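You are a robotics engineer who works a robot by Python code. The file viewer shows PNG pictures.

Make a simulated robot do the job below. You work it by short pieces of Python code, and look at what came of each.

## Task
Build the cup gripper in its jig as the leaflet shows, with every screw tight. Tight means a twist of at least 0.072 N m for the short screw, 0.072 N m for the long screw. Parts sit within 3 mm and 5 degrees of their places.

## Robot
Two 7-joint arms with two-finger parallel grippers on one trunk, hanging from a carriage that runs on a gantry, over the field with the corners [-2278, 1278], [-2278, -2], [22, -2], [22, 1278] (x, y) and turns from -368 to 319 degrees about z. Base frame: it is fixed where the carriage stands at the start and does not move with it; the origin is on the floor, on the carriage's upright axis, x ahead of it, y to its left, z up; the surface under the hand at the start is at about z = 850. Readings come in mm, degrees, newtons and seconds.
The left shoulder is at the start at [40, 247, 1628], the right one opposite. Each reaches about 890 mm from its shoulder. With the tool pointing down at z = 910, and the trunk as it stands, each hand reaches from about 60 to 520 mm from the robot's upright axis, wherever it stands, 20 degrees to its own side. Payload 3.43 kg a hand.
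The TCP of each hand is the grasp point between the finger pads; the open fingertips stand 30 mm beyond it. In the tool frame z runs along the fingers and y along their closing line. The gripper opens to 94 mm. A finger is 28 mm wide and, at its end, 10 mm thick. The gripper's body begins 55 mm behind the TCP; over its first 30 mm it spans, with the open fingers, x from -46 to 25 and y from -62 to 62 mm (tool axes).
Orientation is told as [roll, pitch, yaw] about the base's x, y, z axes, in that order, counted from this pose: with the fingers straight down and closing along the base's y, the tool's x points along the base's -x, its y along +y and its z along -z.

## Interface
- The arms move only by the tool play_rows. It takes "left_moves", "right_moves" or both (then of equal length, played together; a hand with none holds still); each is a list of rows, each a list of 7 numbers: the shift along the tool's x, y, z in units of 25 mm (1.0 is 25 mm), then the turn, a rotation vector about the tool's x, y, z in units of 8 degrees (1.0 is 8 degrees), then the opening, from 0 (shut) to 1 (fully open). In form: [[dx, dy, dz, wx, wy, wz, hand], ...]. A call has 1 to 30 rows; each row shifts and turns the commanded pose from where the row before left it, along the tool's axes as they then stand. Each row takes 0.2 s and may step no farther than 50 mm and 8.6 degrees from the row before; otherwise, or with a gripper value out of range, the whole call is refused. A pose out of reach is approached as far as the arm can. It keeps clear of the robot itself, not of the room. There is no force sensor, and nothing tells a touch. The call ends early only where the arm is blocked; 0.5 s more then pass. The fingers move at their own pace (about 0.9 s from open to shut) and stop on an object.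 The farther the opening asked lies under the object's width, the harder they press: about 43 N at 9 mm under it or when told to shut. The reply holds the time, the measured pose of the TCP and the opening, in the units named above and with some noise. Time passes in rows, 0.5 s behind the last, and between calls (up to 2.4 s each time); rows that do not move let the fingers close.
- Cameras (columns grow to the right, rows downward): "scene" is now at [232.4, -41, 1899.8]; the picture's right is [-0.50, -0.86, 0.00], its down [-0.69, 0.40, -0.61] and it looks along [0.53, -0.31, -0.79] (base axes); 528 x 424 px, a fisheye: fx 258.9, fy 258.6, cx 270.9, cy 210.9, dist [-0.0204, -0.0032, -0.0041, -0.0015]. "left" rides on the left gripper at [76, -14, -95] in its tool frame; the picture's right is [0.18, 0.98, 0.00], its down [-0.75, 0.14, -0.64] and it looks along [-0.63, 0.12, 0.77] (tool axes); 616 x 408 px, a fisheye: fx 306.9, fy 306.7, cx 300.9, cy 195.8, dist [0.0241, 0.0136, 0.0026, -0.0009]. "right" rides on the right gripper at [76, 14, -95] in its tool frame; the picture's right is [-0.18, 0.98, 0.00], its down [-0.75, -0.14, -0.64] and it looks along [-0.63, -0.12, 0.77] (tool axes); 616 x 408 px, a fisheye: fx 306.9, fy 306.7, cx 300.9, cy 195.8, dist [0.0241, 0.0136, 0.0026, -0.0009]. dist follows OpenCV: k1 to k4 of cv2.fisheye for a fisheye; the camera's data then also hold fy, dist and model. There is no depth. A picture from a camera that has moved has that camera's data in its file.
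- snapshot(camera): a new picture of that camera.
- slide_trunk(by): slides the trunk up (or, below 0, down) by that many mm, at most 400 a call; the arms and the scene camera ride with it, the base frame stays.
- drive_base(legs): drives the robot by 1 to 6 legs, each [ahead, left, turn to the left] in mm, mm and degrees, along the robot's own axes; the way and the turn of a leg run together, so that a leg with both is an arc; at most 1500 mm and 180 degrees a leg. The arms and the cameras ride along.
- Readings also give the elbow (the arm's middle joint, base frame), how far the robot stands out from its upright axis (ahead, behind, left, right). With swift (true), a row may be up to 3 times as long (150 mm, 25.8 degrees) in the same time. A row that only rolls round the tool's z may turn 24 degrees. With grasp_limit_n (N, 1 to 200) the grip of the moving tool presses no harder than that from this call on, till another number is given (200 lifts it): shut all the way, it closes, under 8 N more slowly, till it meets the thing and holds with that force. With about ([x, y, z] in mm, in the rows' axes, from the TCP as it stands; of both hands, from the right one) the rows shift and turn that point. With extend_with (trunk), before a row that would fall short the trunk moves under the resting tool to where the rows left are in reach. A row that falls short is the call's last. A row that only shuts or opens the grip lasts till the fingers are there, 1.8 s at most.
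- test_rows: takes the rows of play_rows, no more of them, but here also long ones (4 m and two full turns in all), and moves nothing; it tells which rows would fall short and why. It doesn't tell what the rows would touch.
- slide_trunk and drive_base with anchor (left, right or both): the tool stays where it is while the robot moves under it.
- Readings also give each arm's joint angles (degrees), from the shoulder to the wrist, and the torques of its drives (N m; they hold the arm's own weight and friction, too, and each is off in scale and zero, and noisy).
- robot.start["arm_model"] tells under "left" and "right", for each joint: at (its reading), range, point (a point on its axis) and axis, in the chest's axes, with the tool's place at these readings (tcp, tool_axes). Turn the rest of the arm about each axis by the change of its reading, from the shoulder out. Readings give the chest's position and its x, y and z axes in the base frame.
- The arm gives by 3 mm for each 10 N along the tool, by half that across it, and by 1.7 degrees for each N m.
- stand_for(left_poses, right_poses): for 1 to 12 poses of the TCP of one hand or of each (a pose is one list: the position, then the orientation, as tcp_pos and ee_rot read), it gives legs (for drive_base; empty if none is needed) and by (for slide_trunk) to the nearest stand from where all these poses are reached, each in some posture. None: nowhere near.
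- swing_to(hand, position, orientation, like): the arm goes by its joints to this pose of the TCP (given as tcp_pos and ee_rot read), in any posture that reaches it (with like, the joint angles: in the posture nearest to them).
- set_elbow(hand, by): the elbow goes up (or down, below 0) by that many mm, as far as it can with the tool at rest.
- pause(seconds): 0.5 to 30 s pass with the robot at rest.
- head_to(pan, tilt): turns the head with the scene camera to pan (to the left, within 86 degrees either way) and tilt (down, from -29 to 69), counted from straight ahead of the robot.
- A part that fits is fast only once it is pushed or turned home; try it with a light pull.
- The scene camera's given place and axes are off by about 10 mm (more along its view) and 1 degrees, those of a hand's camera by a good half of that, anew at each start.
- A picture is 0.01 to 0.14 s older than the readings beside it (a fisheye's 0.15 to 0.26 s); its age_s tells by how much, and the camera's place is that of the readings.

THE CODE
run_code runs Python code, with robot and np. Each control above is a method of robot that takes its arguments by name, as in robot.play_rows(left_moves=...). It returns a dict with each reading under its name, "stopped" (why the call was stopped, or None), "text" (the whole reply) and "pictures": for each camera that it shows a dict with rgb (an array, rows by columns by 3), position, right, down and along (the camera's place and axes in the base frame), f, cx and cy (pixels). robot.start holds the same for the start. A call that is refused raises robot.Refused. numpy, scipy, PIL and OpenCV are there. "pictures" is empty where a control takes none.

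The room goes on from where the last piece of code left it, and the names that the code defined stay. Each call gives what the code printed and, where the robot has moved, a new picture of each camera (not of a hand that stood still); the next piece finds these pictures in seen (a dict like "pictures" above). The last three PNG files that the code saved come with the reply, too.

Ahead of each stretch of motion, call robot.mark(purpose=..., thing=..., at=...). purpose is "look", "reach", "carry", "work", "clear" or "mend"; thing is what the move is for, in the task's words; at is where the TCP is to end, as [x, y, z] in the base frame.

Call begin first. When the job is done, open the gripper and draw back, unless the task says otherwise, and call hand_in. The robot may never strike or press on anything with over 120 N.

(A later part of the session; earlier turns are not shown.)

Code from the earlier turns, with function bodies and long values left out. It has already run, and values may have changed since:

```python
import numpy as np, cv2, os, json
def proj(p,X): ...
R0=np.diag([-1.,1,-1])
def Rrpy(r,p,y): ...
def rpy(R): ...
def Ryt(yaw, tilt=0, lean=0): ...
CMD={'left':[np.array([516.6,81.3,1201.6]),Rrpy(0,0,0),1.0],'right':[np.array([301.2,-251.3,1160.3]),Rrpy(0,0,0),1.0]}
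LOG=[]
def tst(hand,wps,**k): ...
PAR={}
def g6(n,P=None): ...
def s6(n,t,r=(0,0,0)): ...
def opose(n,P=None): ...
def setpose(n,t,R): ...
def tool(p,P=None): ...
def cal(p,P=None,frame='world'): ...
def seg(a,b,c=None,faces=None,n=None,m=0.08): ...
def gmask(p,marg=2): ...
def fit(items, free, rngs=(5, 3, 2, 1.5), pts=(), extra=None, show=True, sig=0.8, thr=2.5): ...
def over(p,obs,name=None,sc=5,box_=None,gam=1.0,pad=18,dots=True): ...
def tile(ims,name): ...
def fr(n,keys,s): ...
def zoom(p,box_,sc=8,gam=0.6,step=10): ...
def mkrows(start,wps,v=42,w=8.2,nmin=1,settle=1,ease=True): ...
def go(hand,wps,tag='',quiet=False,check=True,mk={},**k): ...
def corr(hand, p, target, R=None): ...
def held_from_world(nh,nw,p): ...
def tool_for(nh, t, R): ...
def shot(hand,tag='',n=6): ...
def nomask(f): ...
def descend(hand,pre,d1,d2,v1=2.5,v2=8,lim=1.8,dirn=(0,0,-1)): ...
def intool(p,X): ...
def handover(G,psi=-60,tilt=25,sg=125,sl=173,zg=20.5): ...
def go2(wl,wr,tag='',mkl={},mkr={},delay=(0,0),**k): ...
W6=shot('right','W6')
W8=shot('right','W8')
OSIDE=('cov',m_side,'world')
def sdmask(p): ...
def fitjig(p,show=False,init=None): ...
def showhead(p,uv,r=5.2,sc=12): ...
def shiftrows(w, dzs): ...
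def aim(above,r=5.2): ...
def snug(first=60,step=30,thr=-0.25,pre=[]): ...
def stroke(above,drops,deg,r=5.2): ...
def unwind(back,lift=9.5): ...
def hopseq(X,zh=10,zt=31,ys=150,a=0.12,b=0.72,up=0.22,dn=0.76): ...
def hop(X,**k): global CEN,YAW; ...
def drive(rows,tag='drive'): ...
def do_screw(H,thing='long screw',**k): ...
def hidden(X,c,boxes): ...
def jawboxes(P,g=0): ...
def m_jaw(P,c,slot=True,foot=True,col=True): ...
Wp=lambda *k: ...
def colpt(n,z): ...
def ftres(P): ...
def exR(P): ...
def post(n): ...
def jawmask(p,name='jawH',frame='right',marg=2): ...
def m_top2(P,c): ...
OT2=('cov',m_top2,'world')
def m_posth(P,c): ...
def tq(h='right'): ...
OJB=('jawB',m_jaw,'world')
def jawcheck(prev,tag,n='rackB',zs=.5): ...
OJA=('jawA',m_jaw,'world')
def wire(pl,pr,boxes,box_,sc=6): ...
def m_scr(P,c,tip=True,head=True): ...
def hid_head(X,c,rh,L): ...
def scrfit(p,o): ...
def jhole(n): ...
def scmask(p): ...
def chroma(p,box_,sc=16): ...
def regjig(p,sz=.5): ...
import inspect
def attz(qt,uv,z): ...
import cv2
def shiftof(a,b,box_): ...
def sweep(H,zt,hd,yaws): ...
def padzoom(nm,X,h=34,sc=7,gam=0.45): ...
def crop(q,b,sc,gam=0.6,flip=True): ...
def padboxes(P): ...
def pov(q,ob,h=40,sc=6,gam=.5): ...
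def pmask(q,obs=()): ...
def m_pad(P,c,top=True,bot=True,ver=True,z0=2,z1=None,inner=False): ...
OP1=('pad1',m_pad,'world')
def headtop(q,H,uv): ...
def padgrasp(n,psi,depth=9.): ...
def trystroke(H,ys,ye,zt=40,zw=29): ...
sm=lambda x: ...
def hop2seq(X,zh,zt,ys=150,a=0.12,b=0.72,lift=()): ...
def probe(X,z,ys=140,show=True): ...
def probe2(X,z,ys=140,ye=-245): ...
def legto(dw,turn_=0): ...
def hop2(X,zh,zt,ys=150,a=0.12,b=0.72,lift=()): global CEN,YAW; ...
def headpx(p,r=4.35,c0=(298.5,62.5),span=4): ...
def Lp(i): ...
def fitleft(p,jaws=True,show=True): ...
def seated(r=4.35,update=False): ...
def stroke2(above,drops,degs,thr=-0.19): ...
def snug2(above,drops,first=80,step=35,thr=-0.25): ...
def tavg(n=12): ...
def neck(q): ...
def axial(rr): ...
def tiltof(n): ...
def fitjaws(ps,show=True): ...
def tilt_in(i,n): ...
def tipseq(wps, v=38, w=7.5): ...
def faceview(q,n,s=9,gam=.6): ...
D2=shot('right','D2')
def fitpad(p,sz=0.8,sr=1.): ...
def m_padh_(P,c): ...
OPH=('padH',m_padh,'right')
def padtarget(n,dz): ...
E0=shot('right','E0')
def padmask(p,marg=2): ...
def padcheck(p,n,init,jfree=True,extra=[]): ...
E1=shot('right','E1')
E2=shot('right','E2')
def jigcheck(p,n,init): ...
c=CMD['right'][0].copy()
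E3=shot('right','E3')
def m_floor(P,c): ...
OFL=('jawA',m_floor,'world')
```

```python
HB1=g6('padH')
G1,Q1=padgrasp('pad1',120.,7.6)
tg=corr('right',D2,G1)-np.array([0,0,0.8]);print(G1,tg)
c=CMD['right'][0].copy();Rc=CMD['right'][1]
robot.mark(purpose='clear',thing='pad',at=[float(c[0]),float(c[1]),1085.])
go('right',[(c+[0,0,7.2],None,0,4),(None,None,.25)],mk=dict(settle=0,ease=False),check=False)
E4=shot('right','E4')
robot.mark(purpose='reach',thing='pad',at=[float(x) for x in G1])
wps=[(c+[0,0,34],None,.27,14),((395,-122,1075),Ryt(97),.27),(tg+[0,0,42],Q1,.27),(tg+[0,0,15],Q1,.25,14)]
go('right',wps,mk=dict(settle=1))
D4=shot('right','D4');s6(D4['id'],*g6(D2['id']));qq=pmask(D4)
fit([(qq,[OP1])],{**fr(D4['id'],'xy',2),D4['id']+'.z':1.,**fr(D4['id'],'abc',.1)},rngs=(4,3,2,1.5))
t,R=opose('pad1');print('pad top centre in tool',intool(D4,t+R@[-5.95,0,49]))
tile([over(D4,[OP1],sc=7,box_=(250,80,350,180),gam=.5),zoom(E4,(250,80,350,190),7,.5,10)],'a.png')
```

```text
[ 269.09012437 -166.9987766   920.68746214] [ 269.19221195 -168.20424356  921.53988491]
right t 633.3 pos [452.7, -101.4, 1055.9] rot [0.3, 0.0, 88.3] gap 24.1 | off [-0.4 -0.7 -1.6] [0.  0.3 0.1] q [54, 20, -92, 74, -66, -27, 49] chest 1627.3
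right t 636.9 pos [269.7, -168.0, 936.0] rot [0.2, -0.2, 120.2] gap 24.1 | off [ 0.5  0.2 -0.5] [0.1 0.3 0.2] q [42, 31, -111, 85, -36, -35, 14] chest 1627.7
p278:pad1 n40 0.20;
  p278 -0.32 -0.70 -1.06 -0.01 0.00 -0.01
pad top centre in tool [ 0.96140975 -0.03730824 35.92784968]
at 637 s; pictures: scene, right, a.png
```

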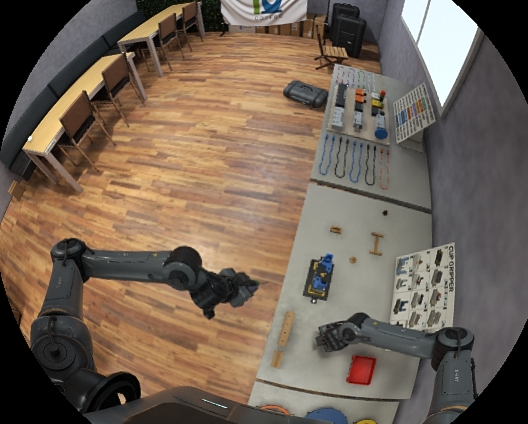

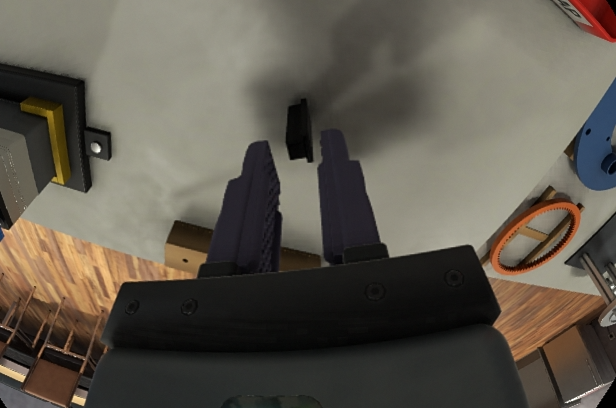

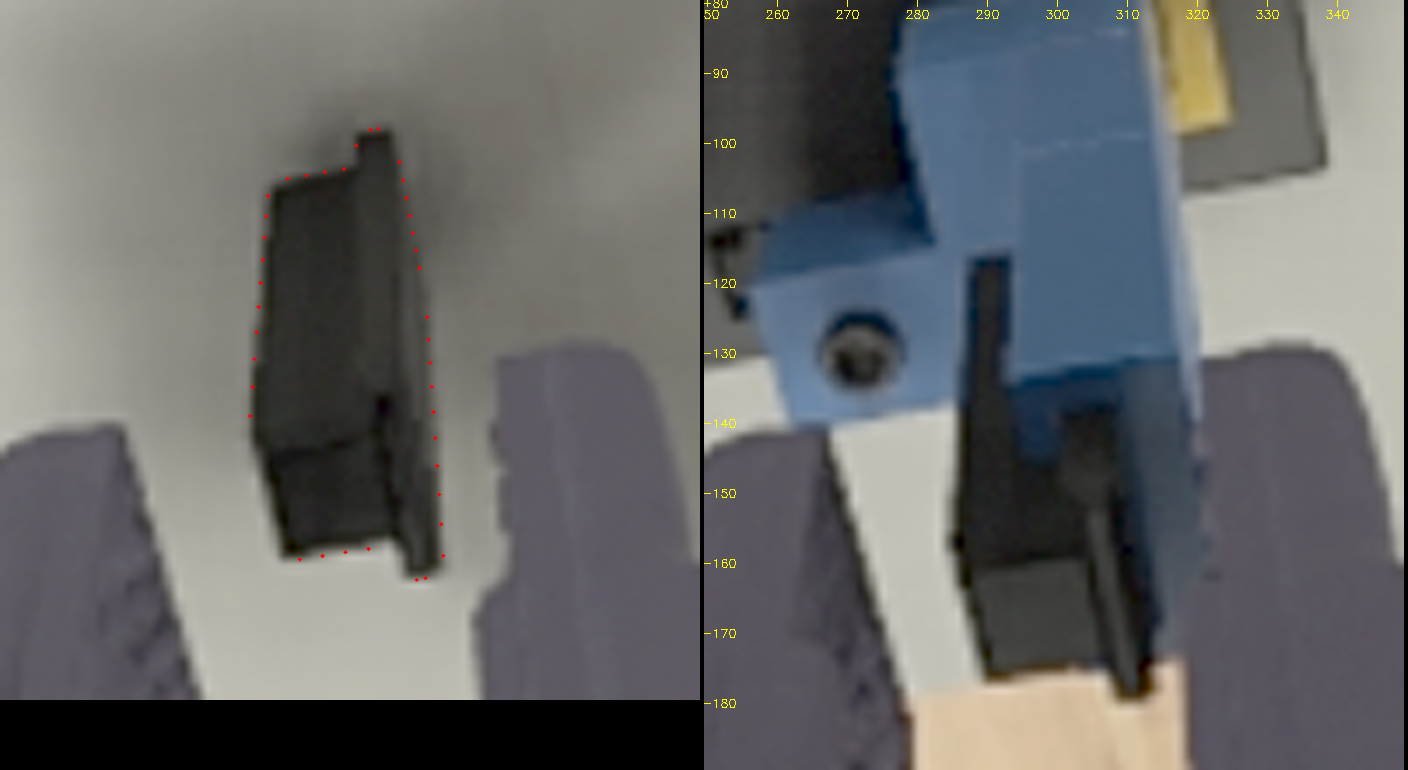

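```python
c=CMD['right'][0]+Q1@np.array([-0.3,0.0,13.6])
go('right',[(c,Q1,.22,8),(c,Q1,0)],mk=dict(settle=1),check=False)
D5=shot('right','D5');s6(D5['id'],*g6(D4['id']))
held_from_world('padH','pad1',D5);print(g6('padH'))
fitpad(D5,.8,.5)
im=over(D5,[OPH],sc=8,box_=(265,95,335,195),gam=.45)
# first pad in its jaw
s6(E4['id'],*g6(E3['id']));setpose('padB',*padtarget('jawB',-38.5))
p=dict(E4);p['mask']=gmask(p)
def m_padtop(P,c):
    D=lambda k:P['D.'+k];H=D('H');ct=D('ct');bw=D('bw');d=D('d');ft=D('ft');fw=D('fw');s=1 if c[1]>0 else -1
    return [seg((-d+2,-s*(bw-ct),H),(-ft-2.0,-s*(bw-ct),H),n=5,m=.05),seg((-ft+1.1,-s*(fw-ct),H),(-1.1,-s*(fw-ct),H),n=2,m=.2),seg((-d+.8,s*bw,1),(-d+3.6,s*bw,1),n=3,m=.1),seg((-d,s*bw,3),(-d,s*bw,45),n=10,m=.05)]
OPB=('padB',nomask(m_padtop),'world')
q=dict(p);jawmask(q,'jawA','world',2);jawmask(q,'jawB','world',2)
fit([(q,[OT2,OSIDE]),(p,[OJA,OJB])],{**fr(p['id'],'xy',2),p['id']+'.z':1.5,**fr(p['id'],'abc',.15)},rngs=(4,3,2,1.5))
fit([(p,[OPB])],{'padB.x':.4,'padB.y':.25,'padB.z':3},rngs=(3,2,1.5))
print('pad B depth',(opose('padB')[0]-padtarget('jawB',0)[0]).round(2))
tile([im,over(E4,[OJB,OPB],sc=8,box_=(255,90,340,190),gam=.5)],'a.png')
```

```text
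right t 638.8 pos [269.2, -167.1, 921.8] rot [0.2, -0.2, 120.2] gap 10.8 | off [ 0.2  0.8 -1.1] [0.1 0.3 0.2] q [41, 30, -112, 82, -35, -34, 12] chest 1627.7
(array([ -2.04070959,   5.94852834, -71.309177  ]), array([ 0.19417209,  0.18706134, 89.8530526 ]))
p279:padH n32 0.16;
  padH x=-2.01(0.38) y=5.78(0.16) z=-71.39(0.70) a=0.03(0.37) b=0.09(0.45) c=89.88(0.64)
p277:cov n75 0.24; p277:cov n58 0.61; p277:jawA n174 0.21; p277:jawB n127 0.25;
  p277 -0.42 -1.84 -1.38 0.18 -0.02 0.11
p277:padB n20 0.20;
  padB x=446.55(0.16) y=-102.48(0.24) z=984.87(0.43)
pad B depth [  0.21  -0.06 -38.12]
at 639 s; pictures: scene, right, a.png
```

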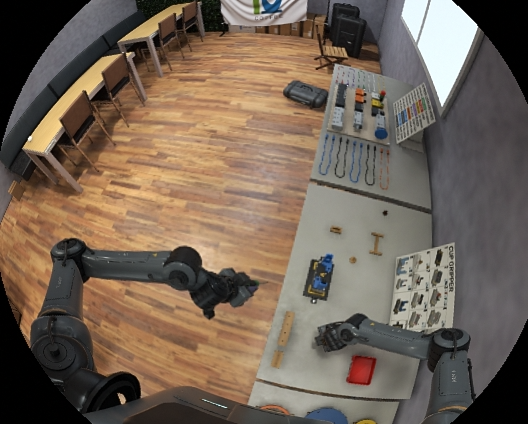

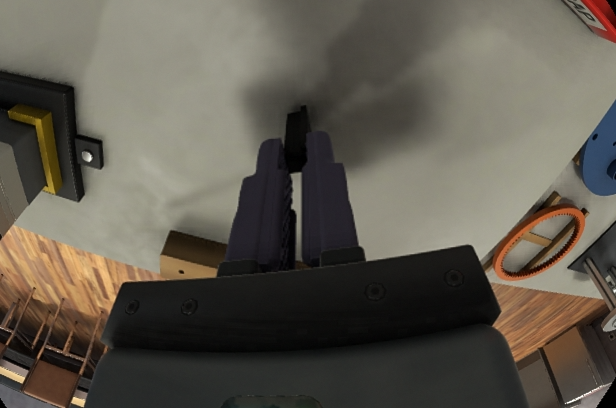

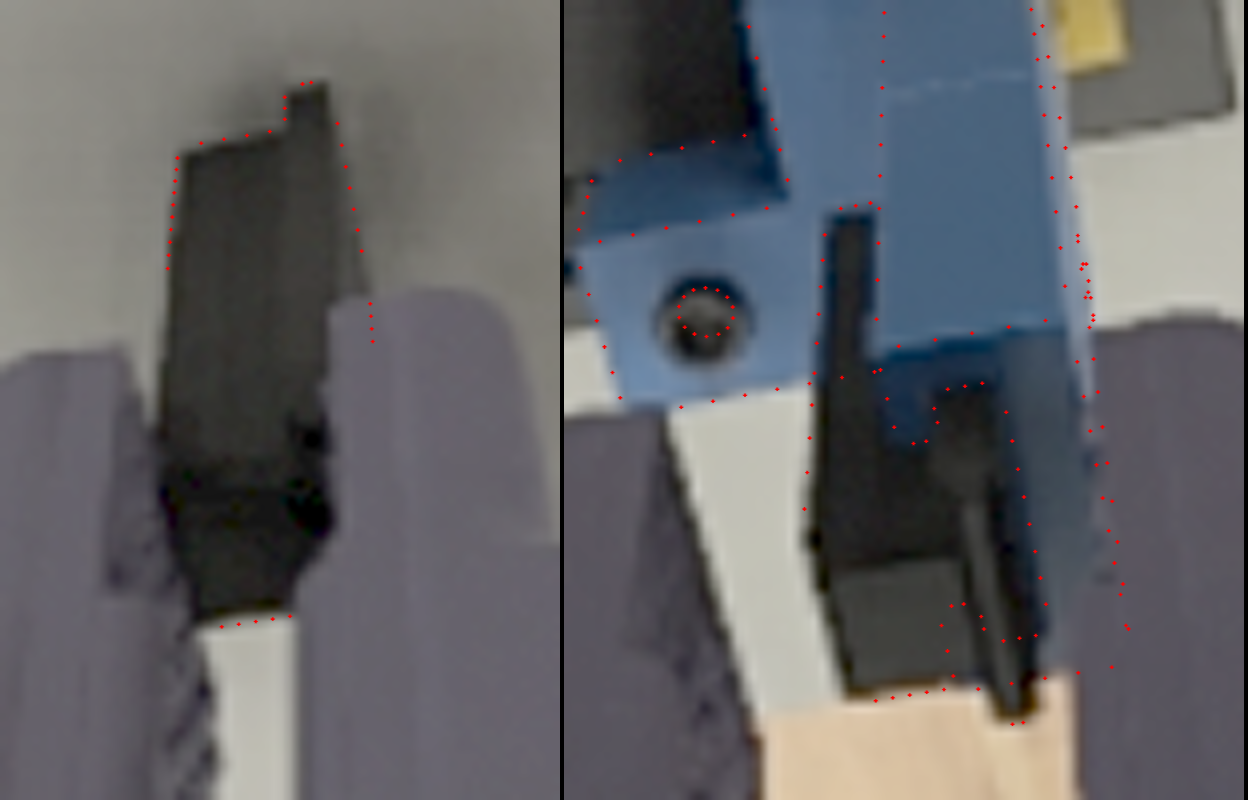

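```python
tt,RT=tool_for('padH',*padtarget('jawA',5));print(tt,rpy(RT))
yawT=rpy(RT)[2]%360;RT=Ryt(yawT)
tg=tt+np.array([1.2,1.5,1.8])
c0=CMD['right'][0]
wps=[(c0+[0,0,36],None,0,18),((398,-152,1112),Ryt(200),0),(tg+[-7,-3,11],Ryt(yawT-4),0),(tg,RT,0,6)]
print(tst('right',wps))
robot.mark(purpose='carry',thing='pad',at=[float(tt[0]),float(tt[1]),float(tt[2]-44)])
go('right',wps,mk=dict(settle=2))
F0=shot('right','F0')
d,rr=padcheck(F0,'jawA',([-1,-2,-1.5],[0,0,0]),jfree=False)
tile([over(F0,[OJA,OPH],sc=9,box_=(255,55,335,150),gam=.5),over(F0,[OJB,OT2,OSIDE],sc=6,box_=(130,30,270,172),gam=.5)],'a.png')
```

```text
[ 547.0383786  -106.47472542 1100.07926103] [ 8.72251174e-02 -2.73630403e-02 -9.14785549e+01]
(25, 'every row is in reach')
right t 644.1 pos [548.6, -104.0, 1101.0] rot [-0.1, 0.1, -91.5] gap 10.8 | off [ 0.4  1.  -0.9] [ 0.1  0.1 -0. ] q [80, 7, -129, 63, -49, 8, -116] chest 1627.1
p280:padH n30 0.14;
  padH x=-2.00(0.26) y=5.76(0.16) z=-71.40(0.20) a=-0.06(0.31) b=0.04(0.38) c=89.86(0.65)
p280:cov n80 0.21; p280:cov n21 0.42; p280:jawA n122 0.27; p280:jawB n163 0.31;
  p280 -1.87 -1.92 -3.78 -0.10 -0.03 -0.01
pad minus slot mouth [-0.58  0.41  1.79] rot [-0.05  0.2  -0.06]
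at 644 s; pictures: scene, right, a.png
```

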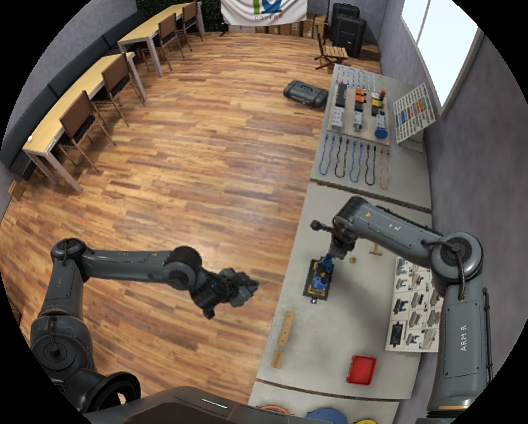

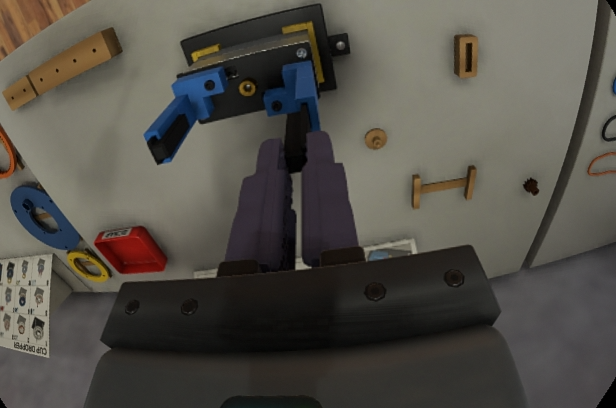

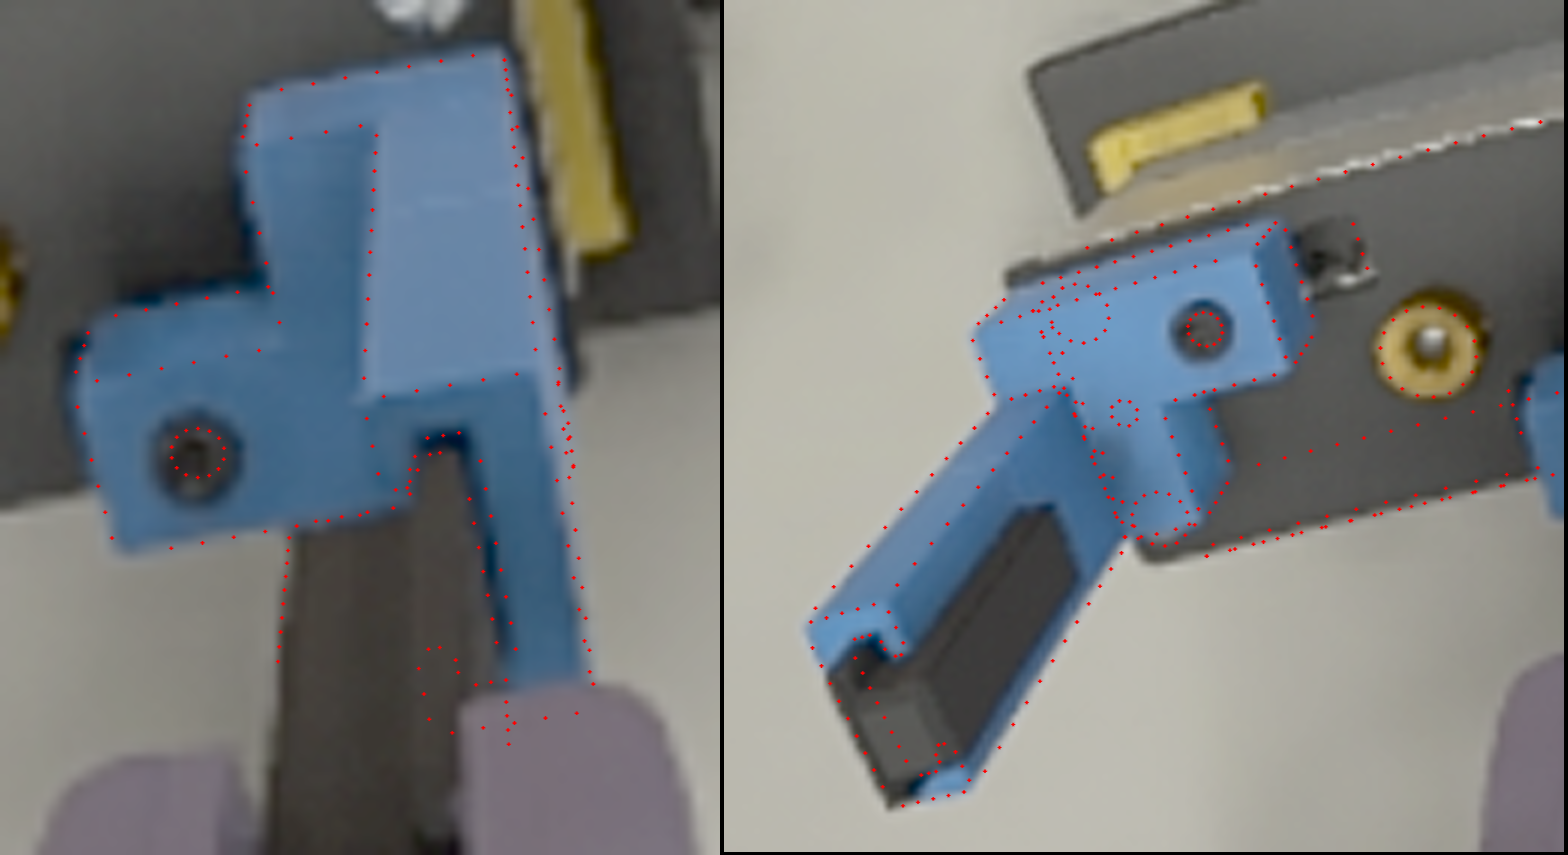

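```python
print(tq())
ok=descend('right',[0.55,-0.35,0],7.0,0,v1=2.0)
F1=shot('right','F1')
jigcheck(F1,'jawA',g6(F0['id']))
tile([over(F0,[OJA,OPH],sc=10,box_=(275,85,335,165),gam=.5),over(F1,[OJA,OPH],sc=10,box_=(275,85,335,165),gam=.5)],'a.png')
```

```text
[23.86, -0.08, 6.36, -2.6, 0.12, -0.11, 0.05]
right t 645.5 pos [549.8, -106.0, 1092.4] rot [-0.1, 0.2, -91.5] gap 10.8 | off [ 1.  -0.7 -2.5] [ 0.2  0.1 -0. ] q [78, 7, -128, 61, -50, 7, -118] chest 1627.5
  tau [24.16, 0.25, 6.43, -2.08, 0.16, -0.16, -0.01]
p281:cov n70 0.21; p281:cov n19 0.34; p281:jawA n115 0.25; p281:jawB n166 0.26;
  p281 -1.74 -0.43 -1.49 -0.13 -0.14 -0.09
  jawA x=524.65(0.21)
  jawB x=475.27(0.26)
pad minus slot mouth [ 0.2   0.31 -3.51]
at 645 s; pictures: scene, right, a.png
```

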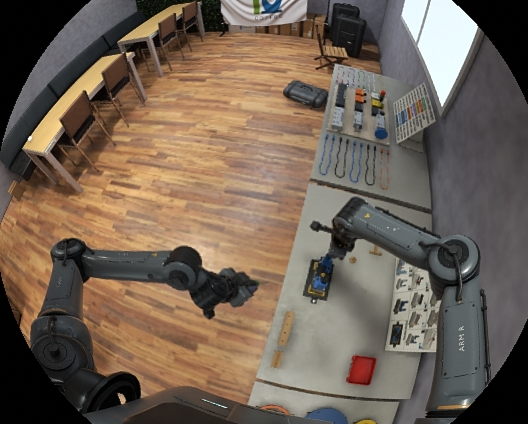

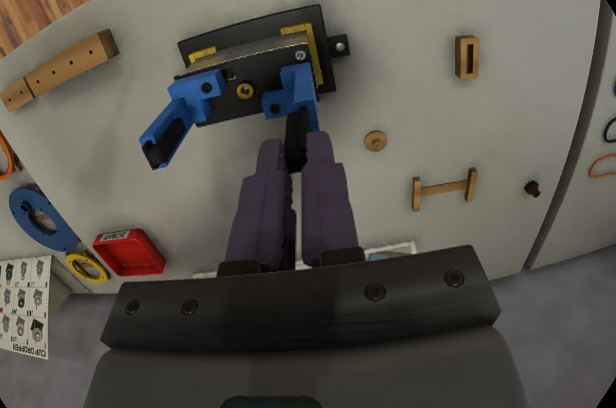

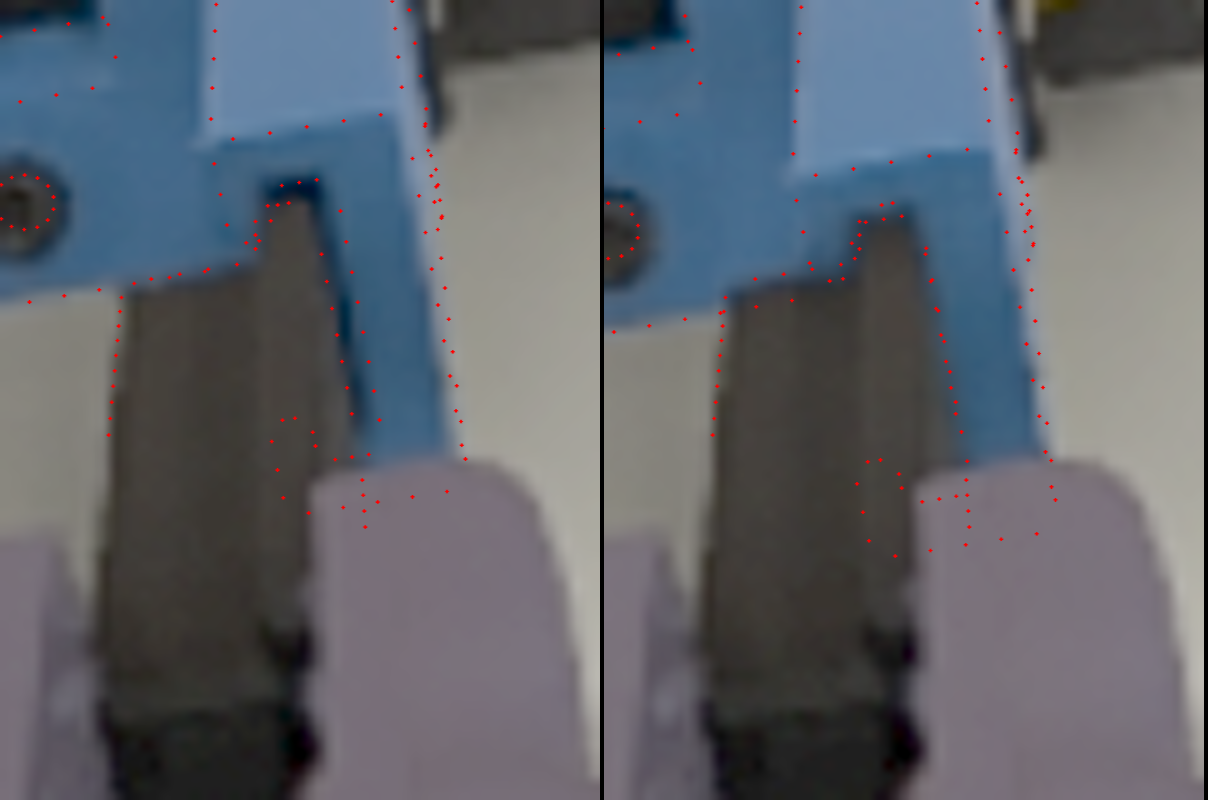

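```python
c=CMD['right'][0].copy()
robot.mark(purpose='work',thing='pad',at=[float(c[0]),float(c[1]),1058.])
go('right',[(c+[0,0,-24],None,None,8),(c+[0,0,-31],None,None,3.5),(c+[0,0,-38.5],None,None,2.5)],mk=dict(settle=1,ease=False),check=False);print(tq())
F2=shot('right','F2');jigcheck(F2,'jawA',g6(F1['id']))
OPBf=('padB',m_pad,'world')
tile([over(F2,[OJA,OPH],sc=7,box_=(240,70,350,185),gam=.5),over(F2,[OJB,OPBf],sc=7,box_=(110,90,225,210),gam=.5)],'a.png')
```

```text
right t 647.3 pos [550.3, -104.8, 1058.5] rot [-0.1, 0.2, -91.5] gap 10.8 | off [1.5 0.5 2.1] [ 0.2  0.1 -0. ] q [72, 5, -126, 52, -50, 7, -123] chest 1626.1
[19.82, 0.02, 3.9, -3.14, 0.1, -0.36, 0.03]
p282:cov n78 0.22; p282:cov n12 0.13; p282:jawA n85 0.20; p282:jawB n161 0.28;
  p282 -2.00 -1.18 -1.76 -0.18 -0.28 0.05
  jawA x=524.82(0.19)
  jawB x=475.19(0.23)
pad minus slot mouth [  0.44   0.88 -38.57]
at 647 s; pictures: scene, right, a.png
```

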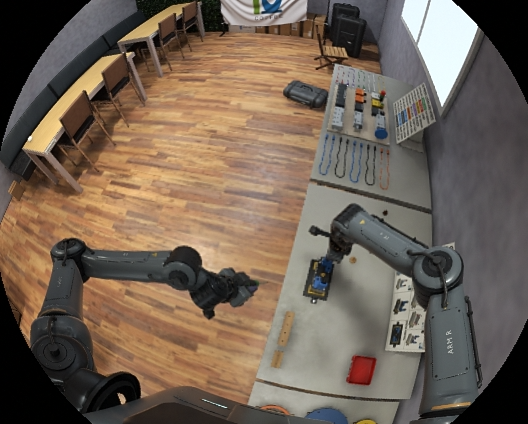

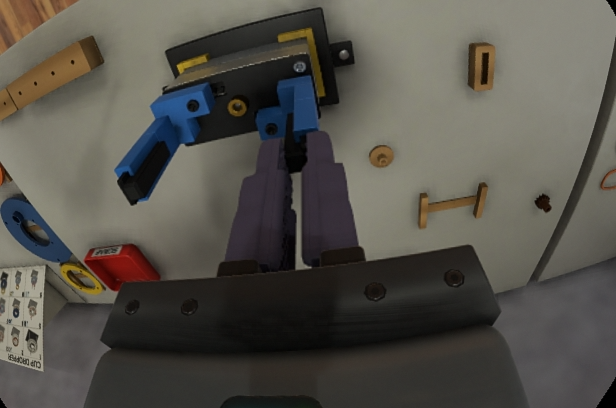

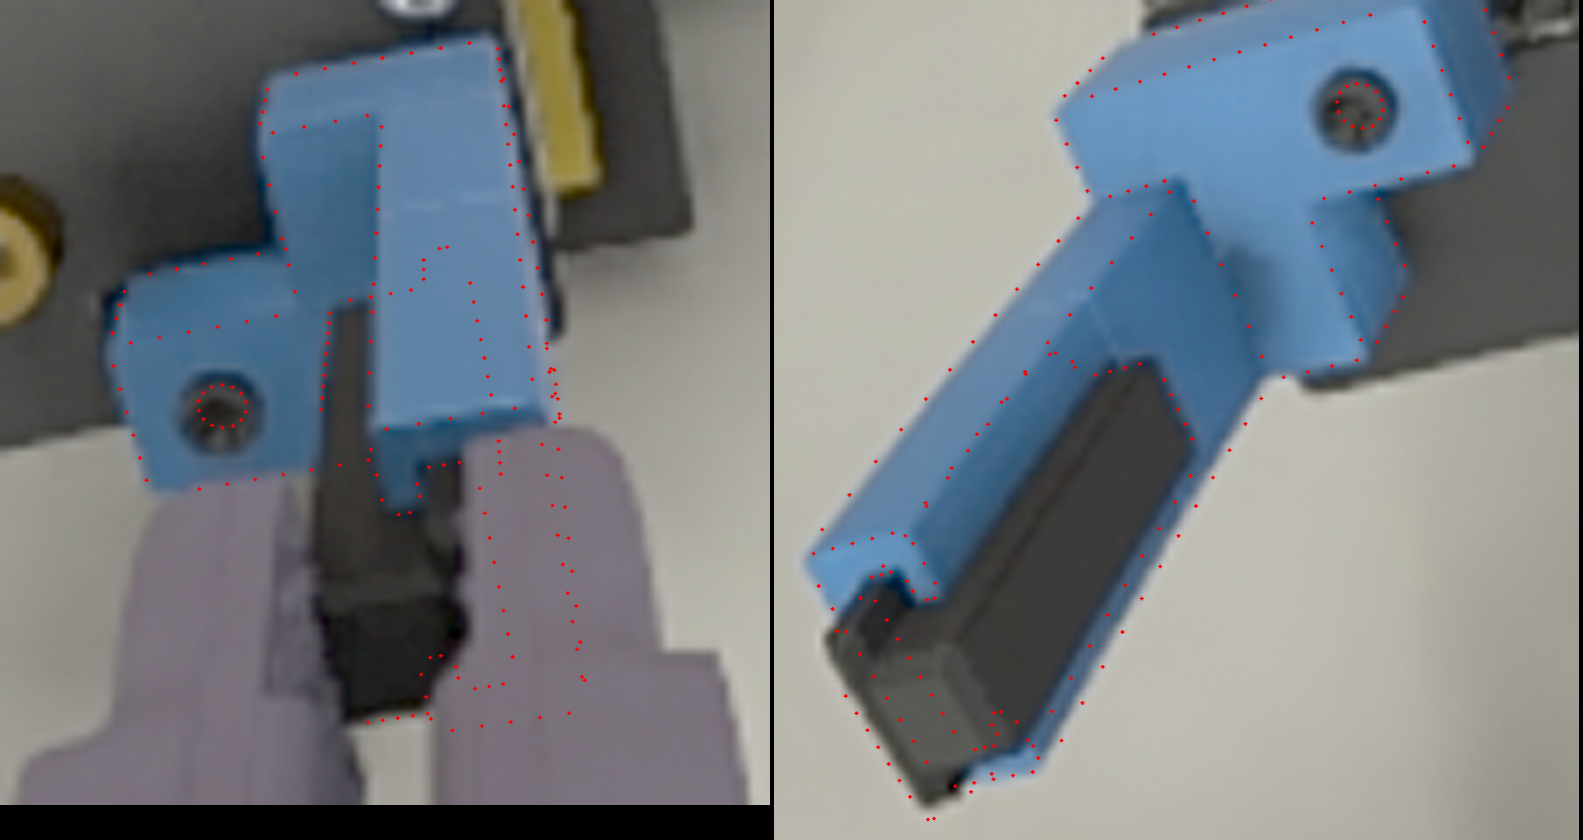

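```python
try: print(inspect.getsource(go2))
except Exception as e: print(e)
Gh=np.array([360,10,1130.]);(pl,RL),(pr,RG)=handover(Gh,-35,sl=180,zg=21.5);print(pl,pr,rpy(RG))
c=CMD['right'][0].copy()
wr=[(c+[0,0,38],None,.27,14),((480,-135,1125),Ryt(218),.3),((390,-140,1135),Ryt(150,8),.4),((325,-115,1135),Ryt(100,45),.5),(pr-RG[:,2]*80,RG,.55)]
print(tst('right',wr))
rows,e=mkrows(CMD['right'],wr);print(len(rows))
wl=[(pl,RL,0,25)]
print(tst('left',wl))
# relation of the two hands at the first hand-over
rr=[x for x in LOG[125] if isinstance(x,dict) and 'left_joint torques' in x][0]
Ra=Rrpy(*rr['right_ee_rot']);print('left TCP in right tool then',Ra.T@(np.array(rr['left_tcp_pos'])-rr['right_tcp_pos']),'plan',RG.T@(pl-pr))
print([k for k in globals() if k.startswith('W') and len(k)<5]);print(g6('sdH') if 'sdH.x' in PAR else [k for k in PAR if k.startswith('sd')])
```

```text
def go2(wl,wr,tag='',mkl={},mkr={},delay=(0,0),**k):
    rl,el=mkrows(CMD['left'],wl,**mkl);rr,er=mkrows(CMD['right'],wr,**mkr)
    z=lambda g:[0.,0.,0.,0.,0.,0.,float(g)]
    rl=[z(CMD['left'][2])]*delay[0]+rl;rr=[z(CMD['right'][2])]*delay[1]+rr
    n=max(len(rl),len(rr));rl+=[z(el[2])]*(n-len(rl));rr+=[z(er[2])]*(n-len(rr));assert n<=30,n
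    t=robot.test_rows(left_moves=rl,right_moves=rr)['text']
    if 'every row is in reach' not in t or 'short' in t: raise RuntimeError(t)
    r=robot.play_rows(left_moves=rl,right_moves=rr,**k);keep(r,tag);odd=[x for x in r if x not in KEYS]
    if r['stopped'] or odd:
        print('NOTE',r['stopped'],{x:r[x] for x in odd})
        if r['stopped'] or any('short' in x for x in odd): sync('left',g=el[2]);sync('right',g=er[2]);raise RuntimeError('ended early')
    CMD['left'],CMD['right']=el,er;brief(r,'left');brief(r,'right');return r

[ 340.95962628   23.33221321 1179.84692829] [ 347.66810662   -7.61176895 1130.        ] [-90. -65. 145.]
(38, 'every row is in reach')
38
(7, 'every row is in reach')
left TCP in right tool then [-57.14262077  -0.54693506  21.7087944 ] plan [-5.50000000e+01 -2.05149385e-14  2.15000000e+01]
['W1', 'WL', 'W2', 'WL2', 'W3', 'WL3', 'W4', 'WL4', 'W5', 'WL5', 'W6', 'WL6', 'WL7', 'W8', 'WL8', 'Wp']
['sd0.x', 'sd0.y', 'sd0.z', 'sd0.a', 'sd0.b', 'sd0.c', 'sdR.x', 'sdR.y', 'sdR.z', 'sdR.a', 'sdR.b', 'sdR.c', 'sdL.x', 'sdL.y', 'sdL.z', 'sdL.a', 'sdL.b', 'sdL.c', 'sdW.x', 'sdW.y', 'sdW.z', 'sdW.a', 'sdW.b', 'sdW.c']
at 647 s; pictures: scene
```

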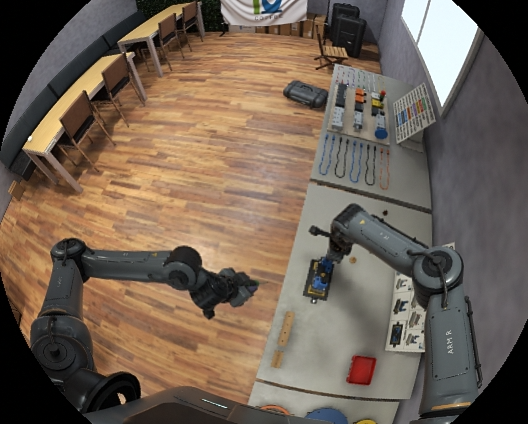

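```python
c=CMD['right'][0].copy()
robot.mark(purpose='clear',thing='pad',at=[float(c[0]),float(c[1]),1100.])
go('right',[(c+[0,0,4.5],None,0,5),(None,None,.27)],mk=dict(settle=0,ease=False),check=False)
go('right',[(c+[0,0,46],None,.3,16)],mk=dict(settle=0),check=False)
F3=shot('right','F3');p=F3;s6(p['id'],*g6(F1['id']));p['mask']=gmask(p)
setpose('padA',*padtarget('jawA',-38.6));setpose('padB',*padtarget('jawB',-38.3))
q=dict(p);jawmask(q,'jawA','world',2);jawmask(q,'jawB','world',2)
free={**fr(p['id'],'xy',2),p['id']+'.z':1.5,**fr(p['id'],'abc',.15)}
fit([(q,[OT2,OSIDE]),(p,[OJA,OJB])],free,rngs=(4,3,2),show=False)
for j in('jawA','jawB'): free.update({**fr(j,'xy',1),j+'.z':.7,**fr(j,'ab',.5),j+'.c':1.})
fit([(q,[OT2,OSIDE]),(p,[OJA,OJB])],free,rngs=(2,1.5))
tc,Rc=opose('cov')
for j in('jawA','jawB'): print(j,'in cover frame',(Rc.T@(opose(j)[0]-tc)).round(2),tiltof(j))
print('cov yaw',np.degrees(np.arctan2(Rc[1,0],Rc[0,0])))
tile([zoom(F3,(120,0,370,190),6,.6,20)],'a.png')
```

```text
right t 648.0 pos [548.6, -105.4, 1059.5] rot [-0.1, 0.2, -91.5] gap 25.1 | off [-0.2 -0.1 -1.4] [ 0.2  0.1 -0. ] q [72, 6, -126, 53, -50, 6, -123] chest 1625.8
right t 649.5 pos [551.6, -106.1, 1101.8] rot [-0.1, 0.2, -91.5] gap 28.1 | off [ 2.8 -0.8 -0.6] [ 0.2  0.1 -0. ] q [78, 9, -123, 62, -53, 5, -120] chest 1625.9
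p283:cov n77 0.21; p283:cov n20 0.34; p283:jawA n150 0.19; p283:jawB n159 0.25;
  p283 -1.70 -0.08 -3.56 -0.16 0.02 -0.02
  jawA x=524.69(0.26) y=-118.63(0.29) z=939.70(0.61) a=-0.00(0.22) b=-0.18(0.18) c=-1.45(0.34)
  jawB x=475.10(0.32) y=-87.99(0.24) z=938.99(0.58) a=-0.10(0.25) b=0.08(0.28) c=-181.52(0.38)
jawA in cover frame [ 24.11 -14.96   7.92] (array([ 524.69, -118.63,  939.7 ]), array([-0.18,  0.01]), -1.45)
jawB in cover frame [-25.42  15.75   7.21] (array([475.1 , -87.99, 938.99]), array([-0.08, -0.1 ]), 178.48)
cov yaw 0.07999999999999999
at 650 s; pictures: scene, right, a.png
```

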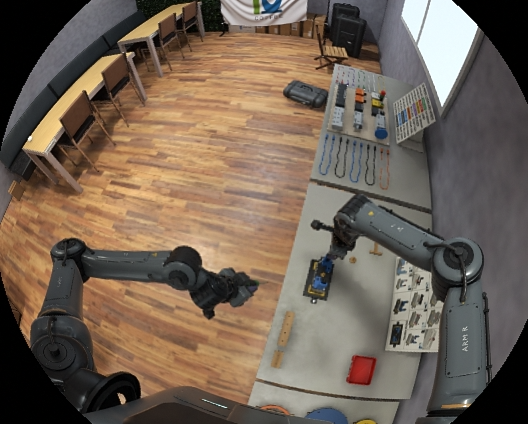

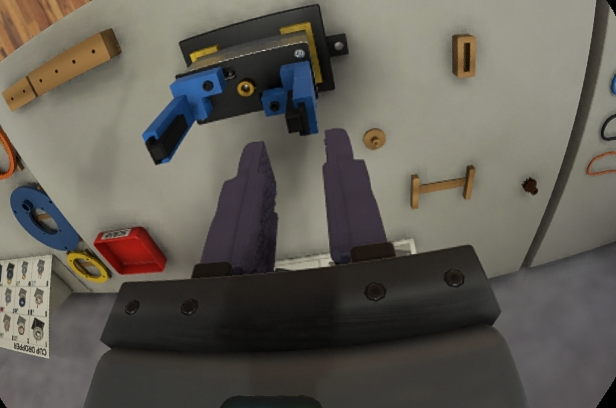

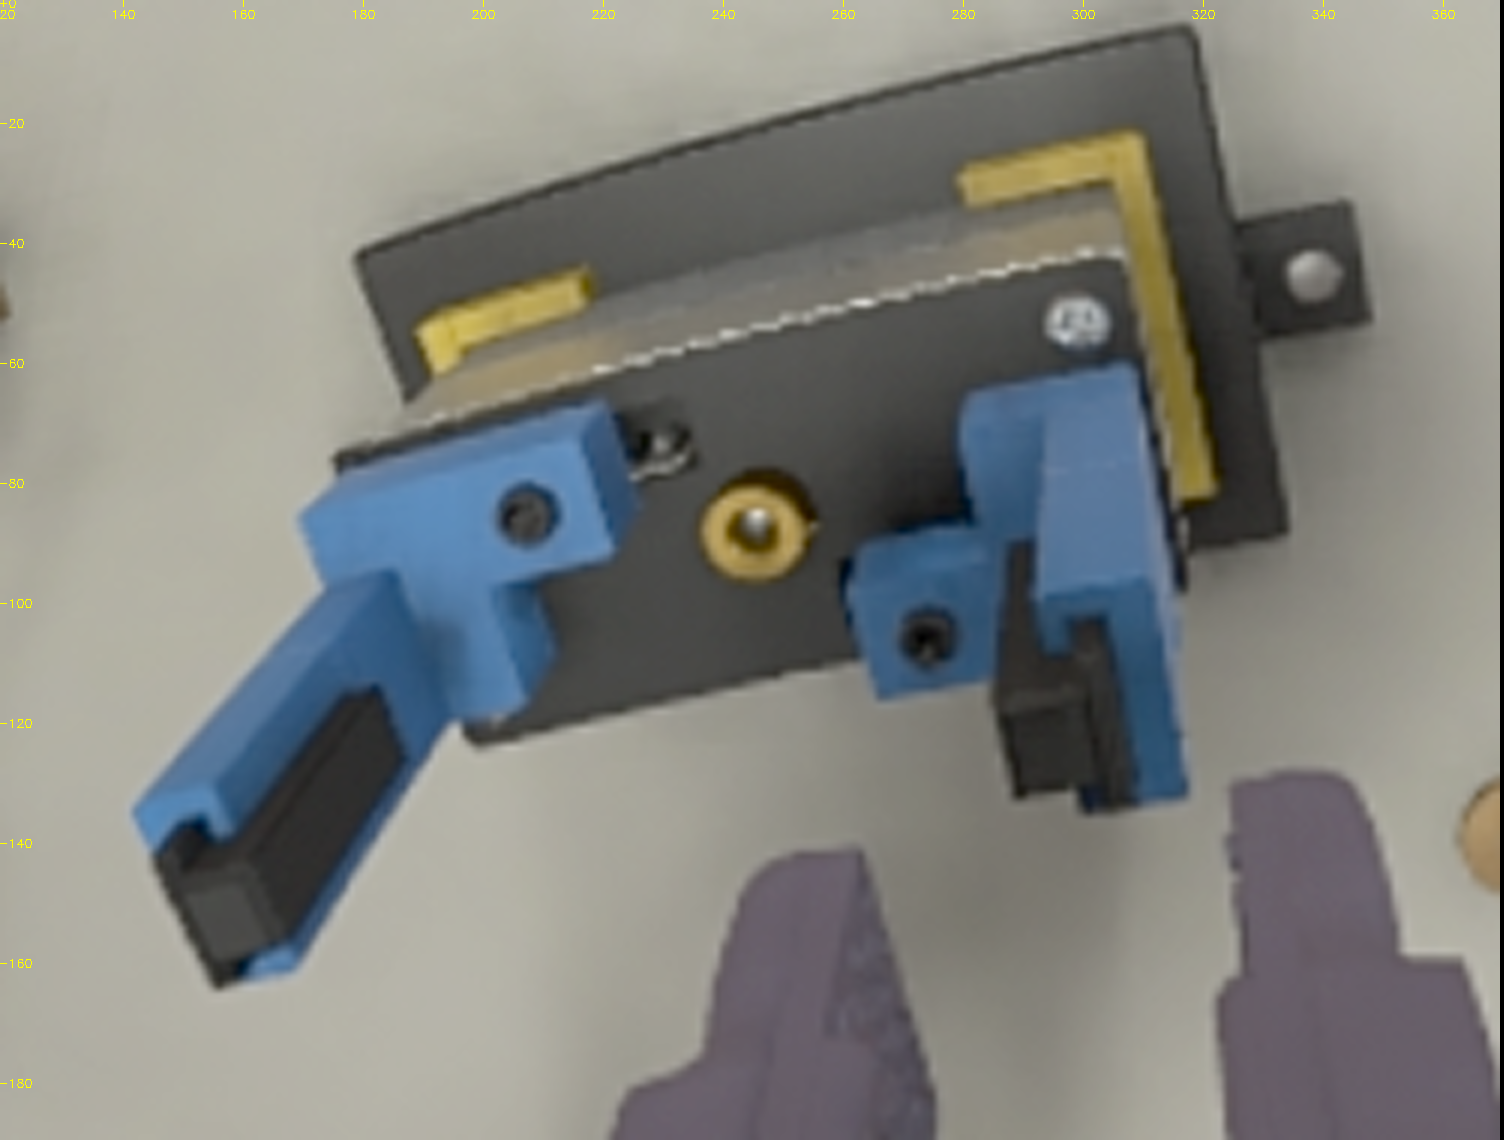

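```python
pr=pr+RG[:,0]*1.5   # as measured at the first hand-over
wr=[((485,-130,1125),Ryt(220),.3),((392,-140,1135),Ryt(150,8),.4),((325,-115,1135),Ryt(100,45),.5),(pr-RG[:,2]*70,RG,.55)]
robot.mark(purpose='reach',thing='screwdriver',at=[float(x) for x in pr])
rows,e=mkrows(CMD['right'],wr,w=11.5);print(len(rows))
go2([(pl,RL,0,16)],wr,mkr=dict(w=11.5),delay=(len(rows)-13,0),swift=True)
Y0=shot('right','Y0');Y0L=shot('left','Y0L')
tile([cv2.resize(Y0['rgb'],None,fx=1.25,fy=1.25),cv2.resize(W8['rgb'],None,fx=1.25,fy=1.25)],'a.png')
```

```text
26
left t 655.0 pos [340.8, 22.3, 1180.7] rot [0.0, -24.7, -35.2] gap 30.4 | off [-0.2 -1.   0.9] [ 0.2  0.2 -0.2] q [39, 30, -79, 119, -66, -62, 116] chest 1626.9
right t 655.0 pos [309.2, -67.9, 1128.6] rot [-89.3, -65.1, 144.6] gap 51.9 | off [ 1.2 -2.6 -0. ] [-0.2  0.3  0.2] q [3, 44, -78, 94, 30, 30, 4] chest 1626.9
at 655 s; pictures: scene, right, left, a.png
```

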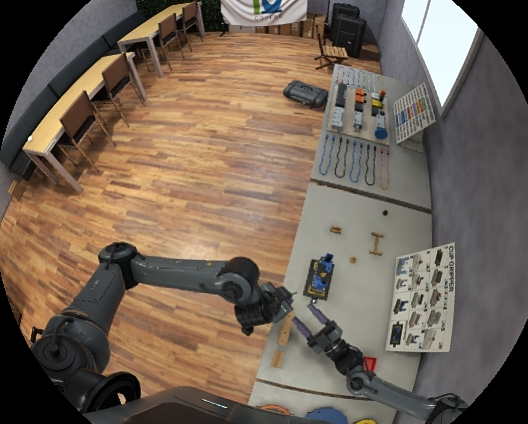

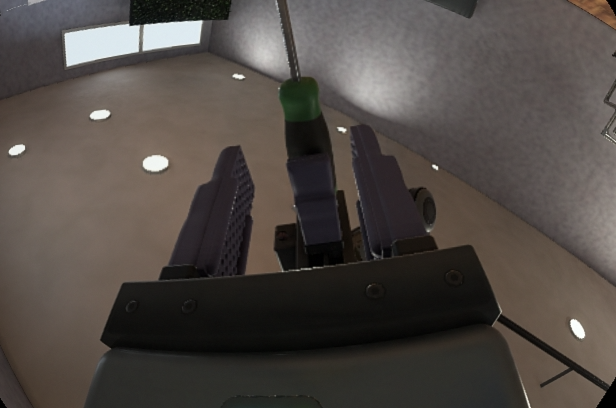

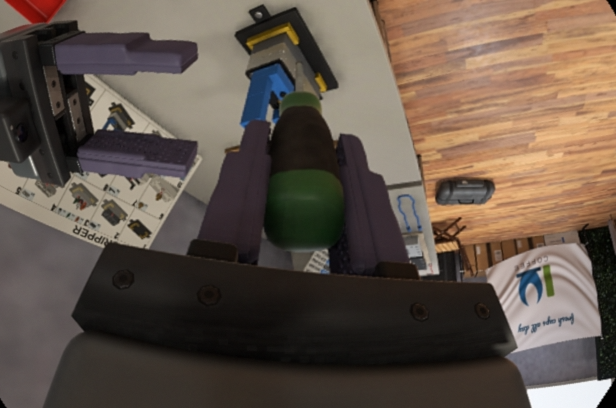

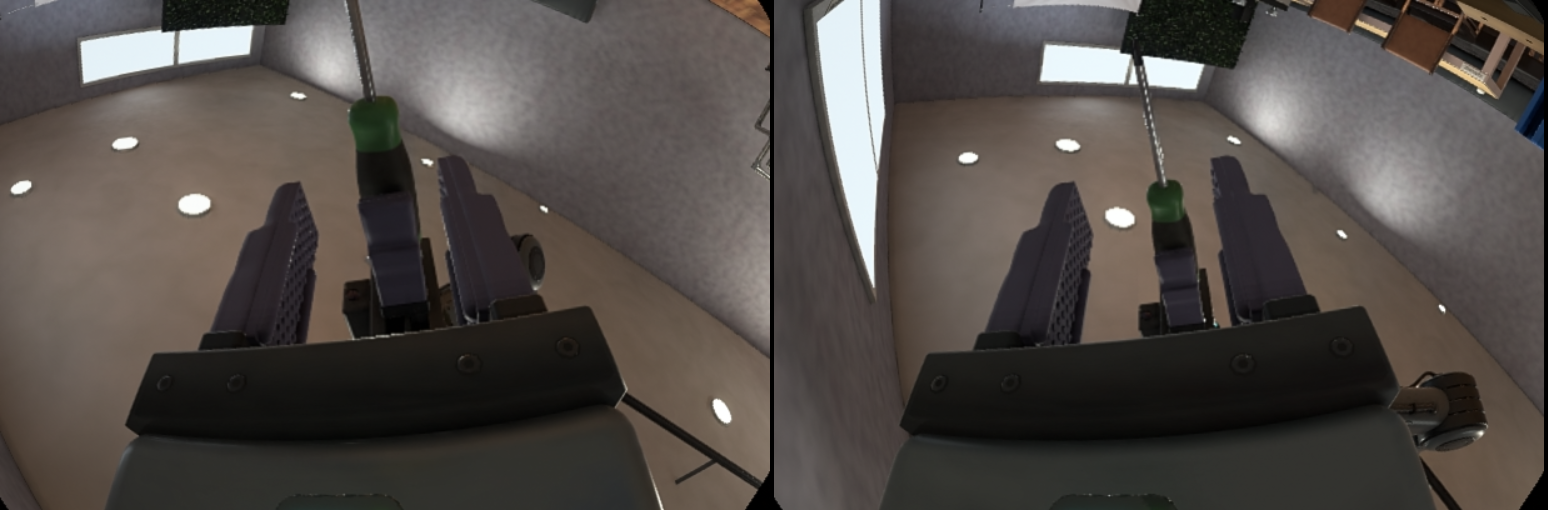

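```python
qt=cal(Y0,frame='tool')
tl,Ql=Y0L['T'][0],None
tl,Ql=tool(Y0L)
ax=lambda s:tl+Ql@(np.array([1.7,-2.3,183.5])*(183.5-s)/183.5)
for s in (60,105,125,150): X=intool(Y0,ax(s));print(s,X.round(1),proj(qt,X).round(1))
g=Y0['rgb'].astype(float);gg=(g[...,1]-np.maximum(g[...,0],g[...,2]))/(g.mean(2)+5)>0.2
vv,uu=np.nonzero(gg[70:125,270:330]);print('green u',uu.min()+270,uu.max()+270,uu.mean()+270,'v',vv.min()+70,vv.max()+70)
X=intool(Y0,ax(113));print(proj(qt,X),proj(qt,X+[0,1,0]))
```

```text
60 [66.   2.2 89.3] [282.    8.9]
105 [21.   1.6 89.8] [295.7  79.5]
125 [ 1.   1.3 90.1] [301.1 107.8]
150 [-24.    1.   90.4] [307.1 140.1]
green u 280 319 299.4891871737509 v 82 121
[297.9473289   91.09121543] [299.49051953  90.82384614]
at 655 s; pictures: none, as the robot has not moved
```

```python
c=CMD['right'][0]+RG@np.array([0.8,0.8,68.8])
go('right',[(c,RG,.48,22)],mk=dict(settle=1))
Y1=shot('right','Y1')
print(intool(Y1,ax(125)))
tile([zoom(Y1,(220,0,400,200),4,.5,20),zoom(W6,(220,0,400,200),4,.5,20)],'a.png')
```

```text
right t 656.2 pos [347.1, -9.9, 1126.9] rot [-89.8, -65.0, 145.1] gap 45.5 | off [-0.1 -1.2 -0.7] [-0.1  0.   0.3] q [7, 36, -78, 89, 26, 26, 3] chest 1626.9
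[ 0.87780592 -0.64030557 21.16557863]
at 656 s; pictures: scene, right, a.png
```

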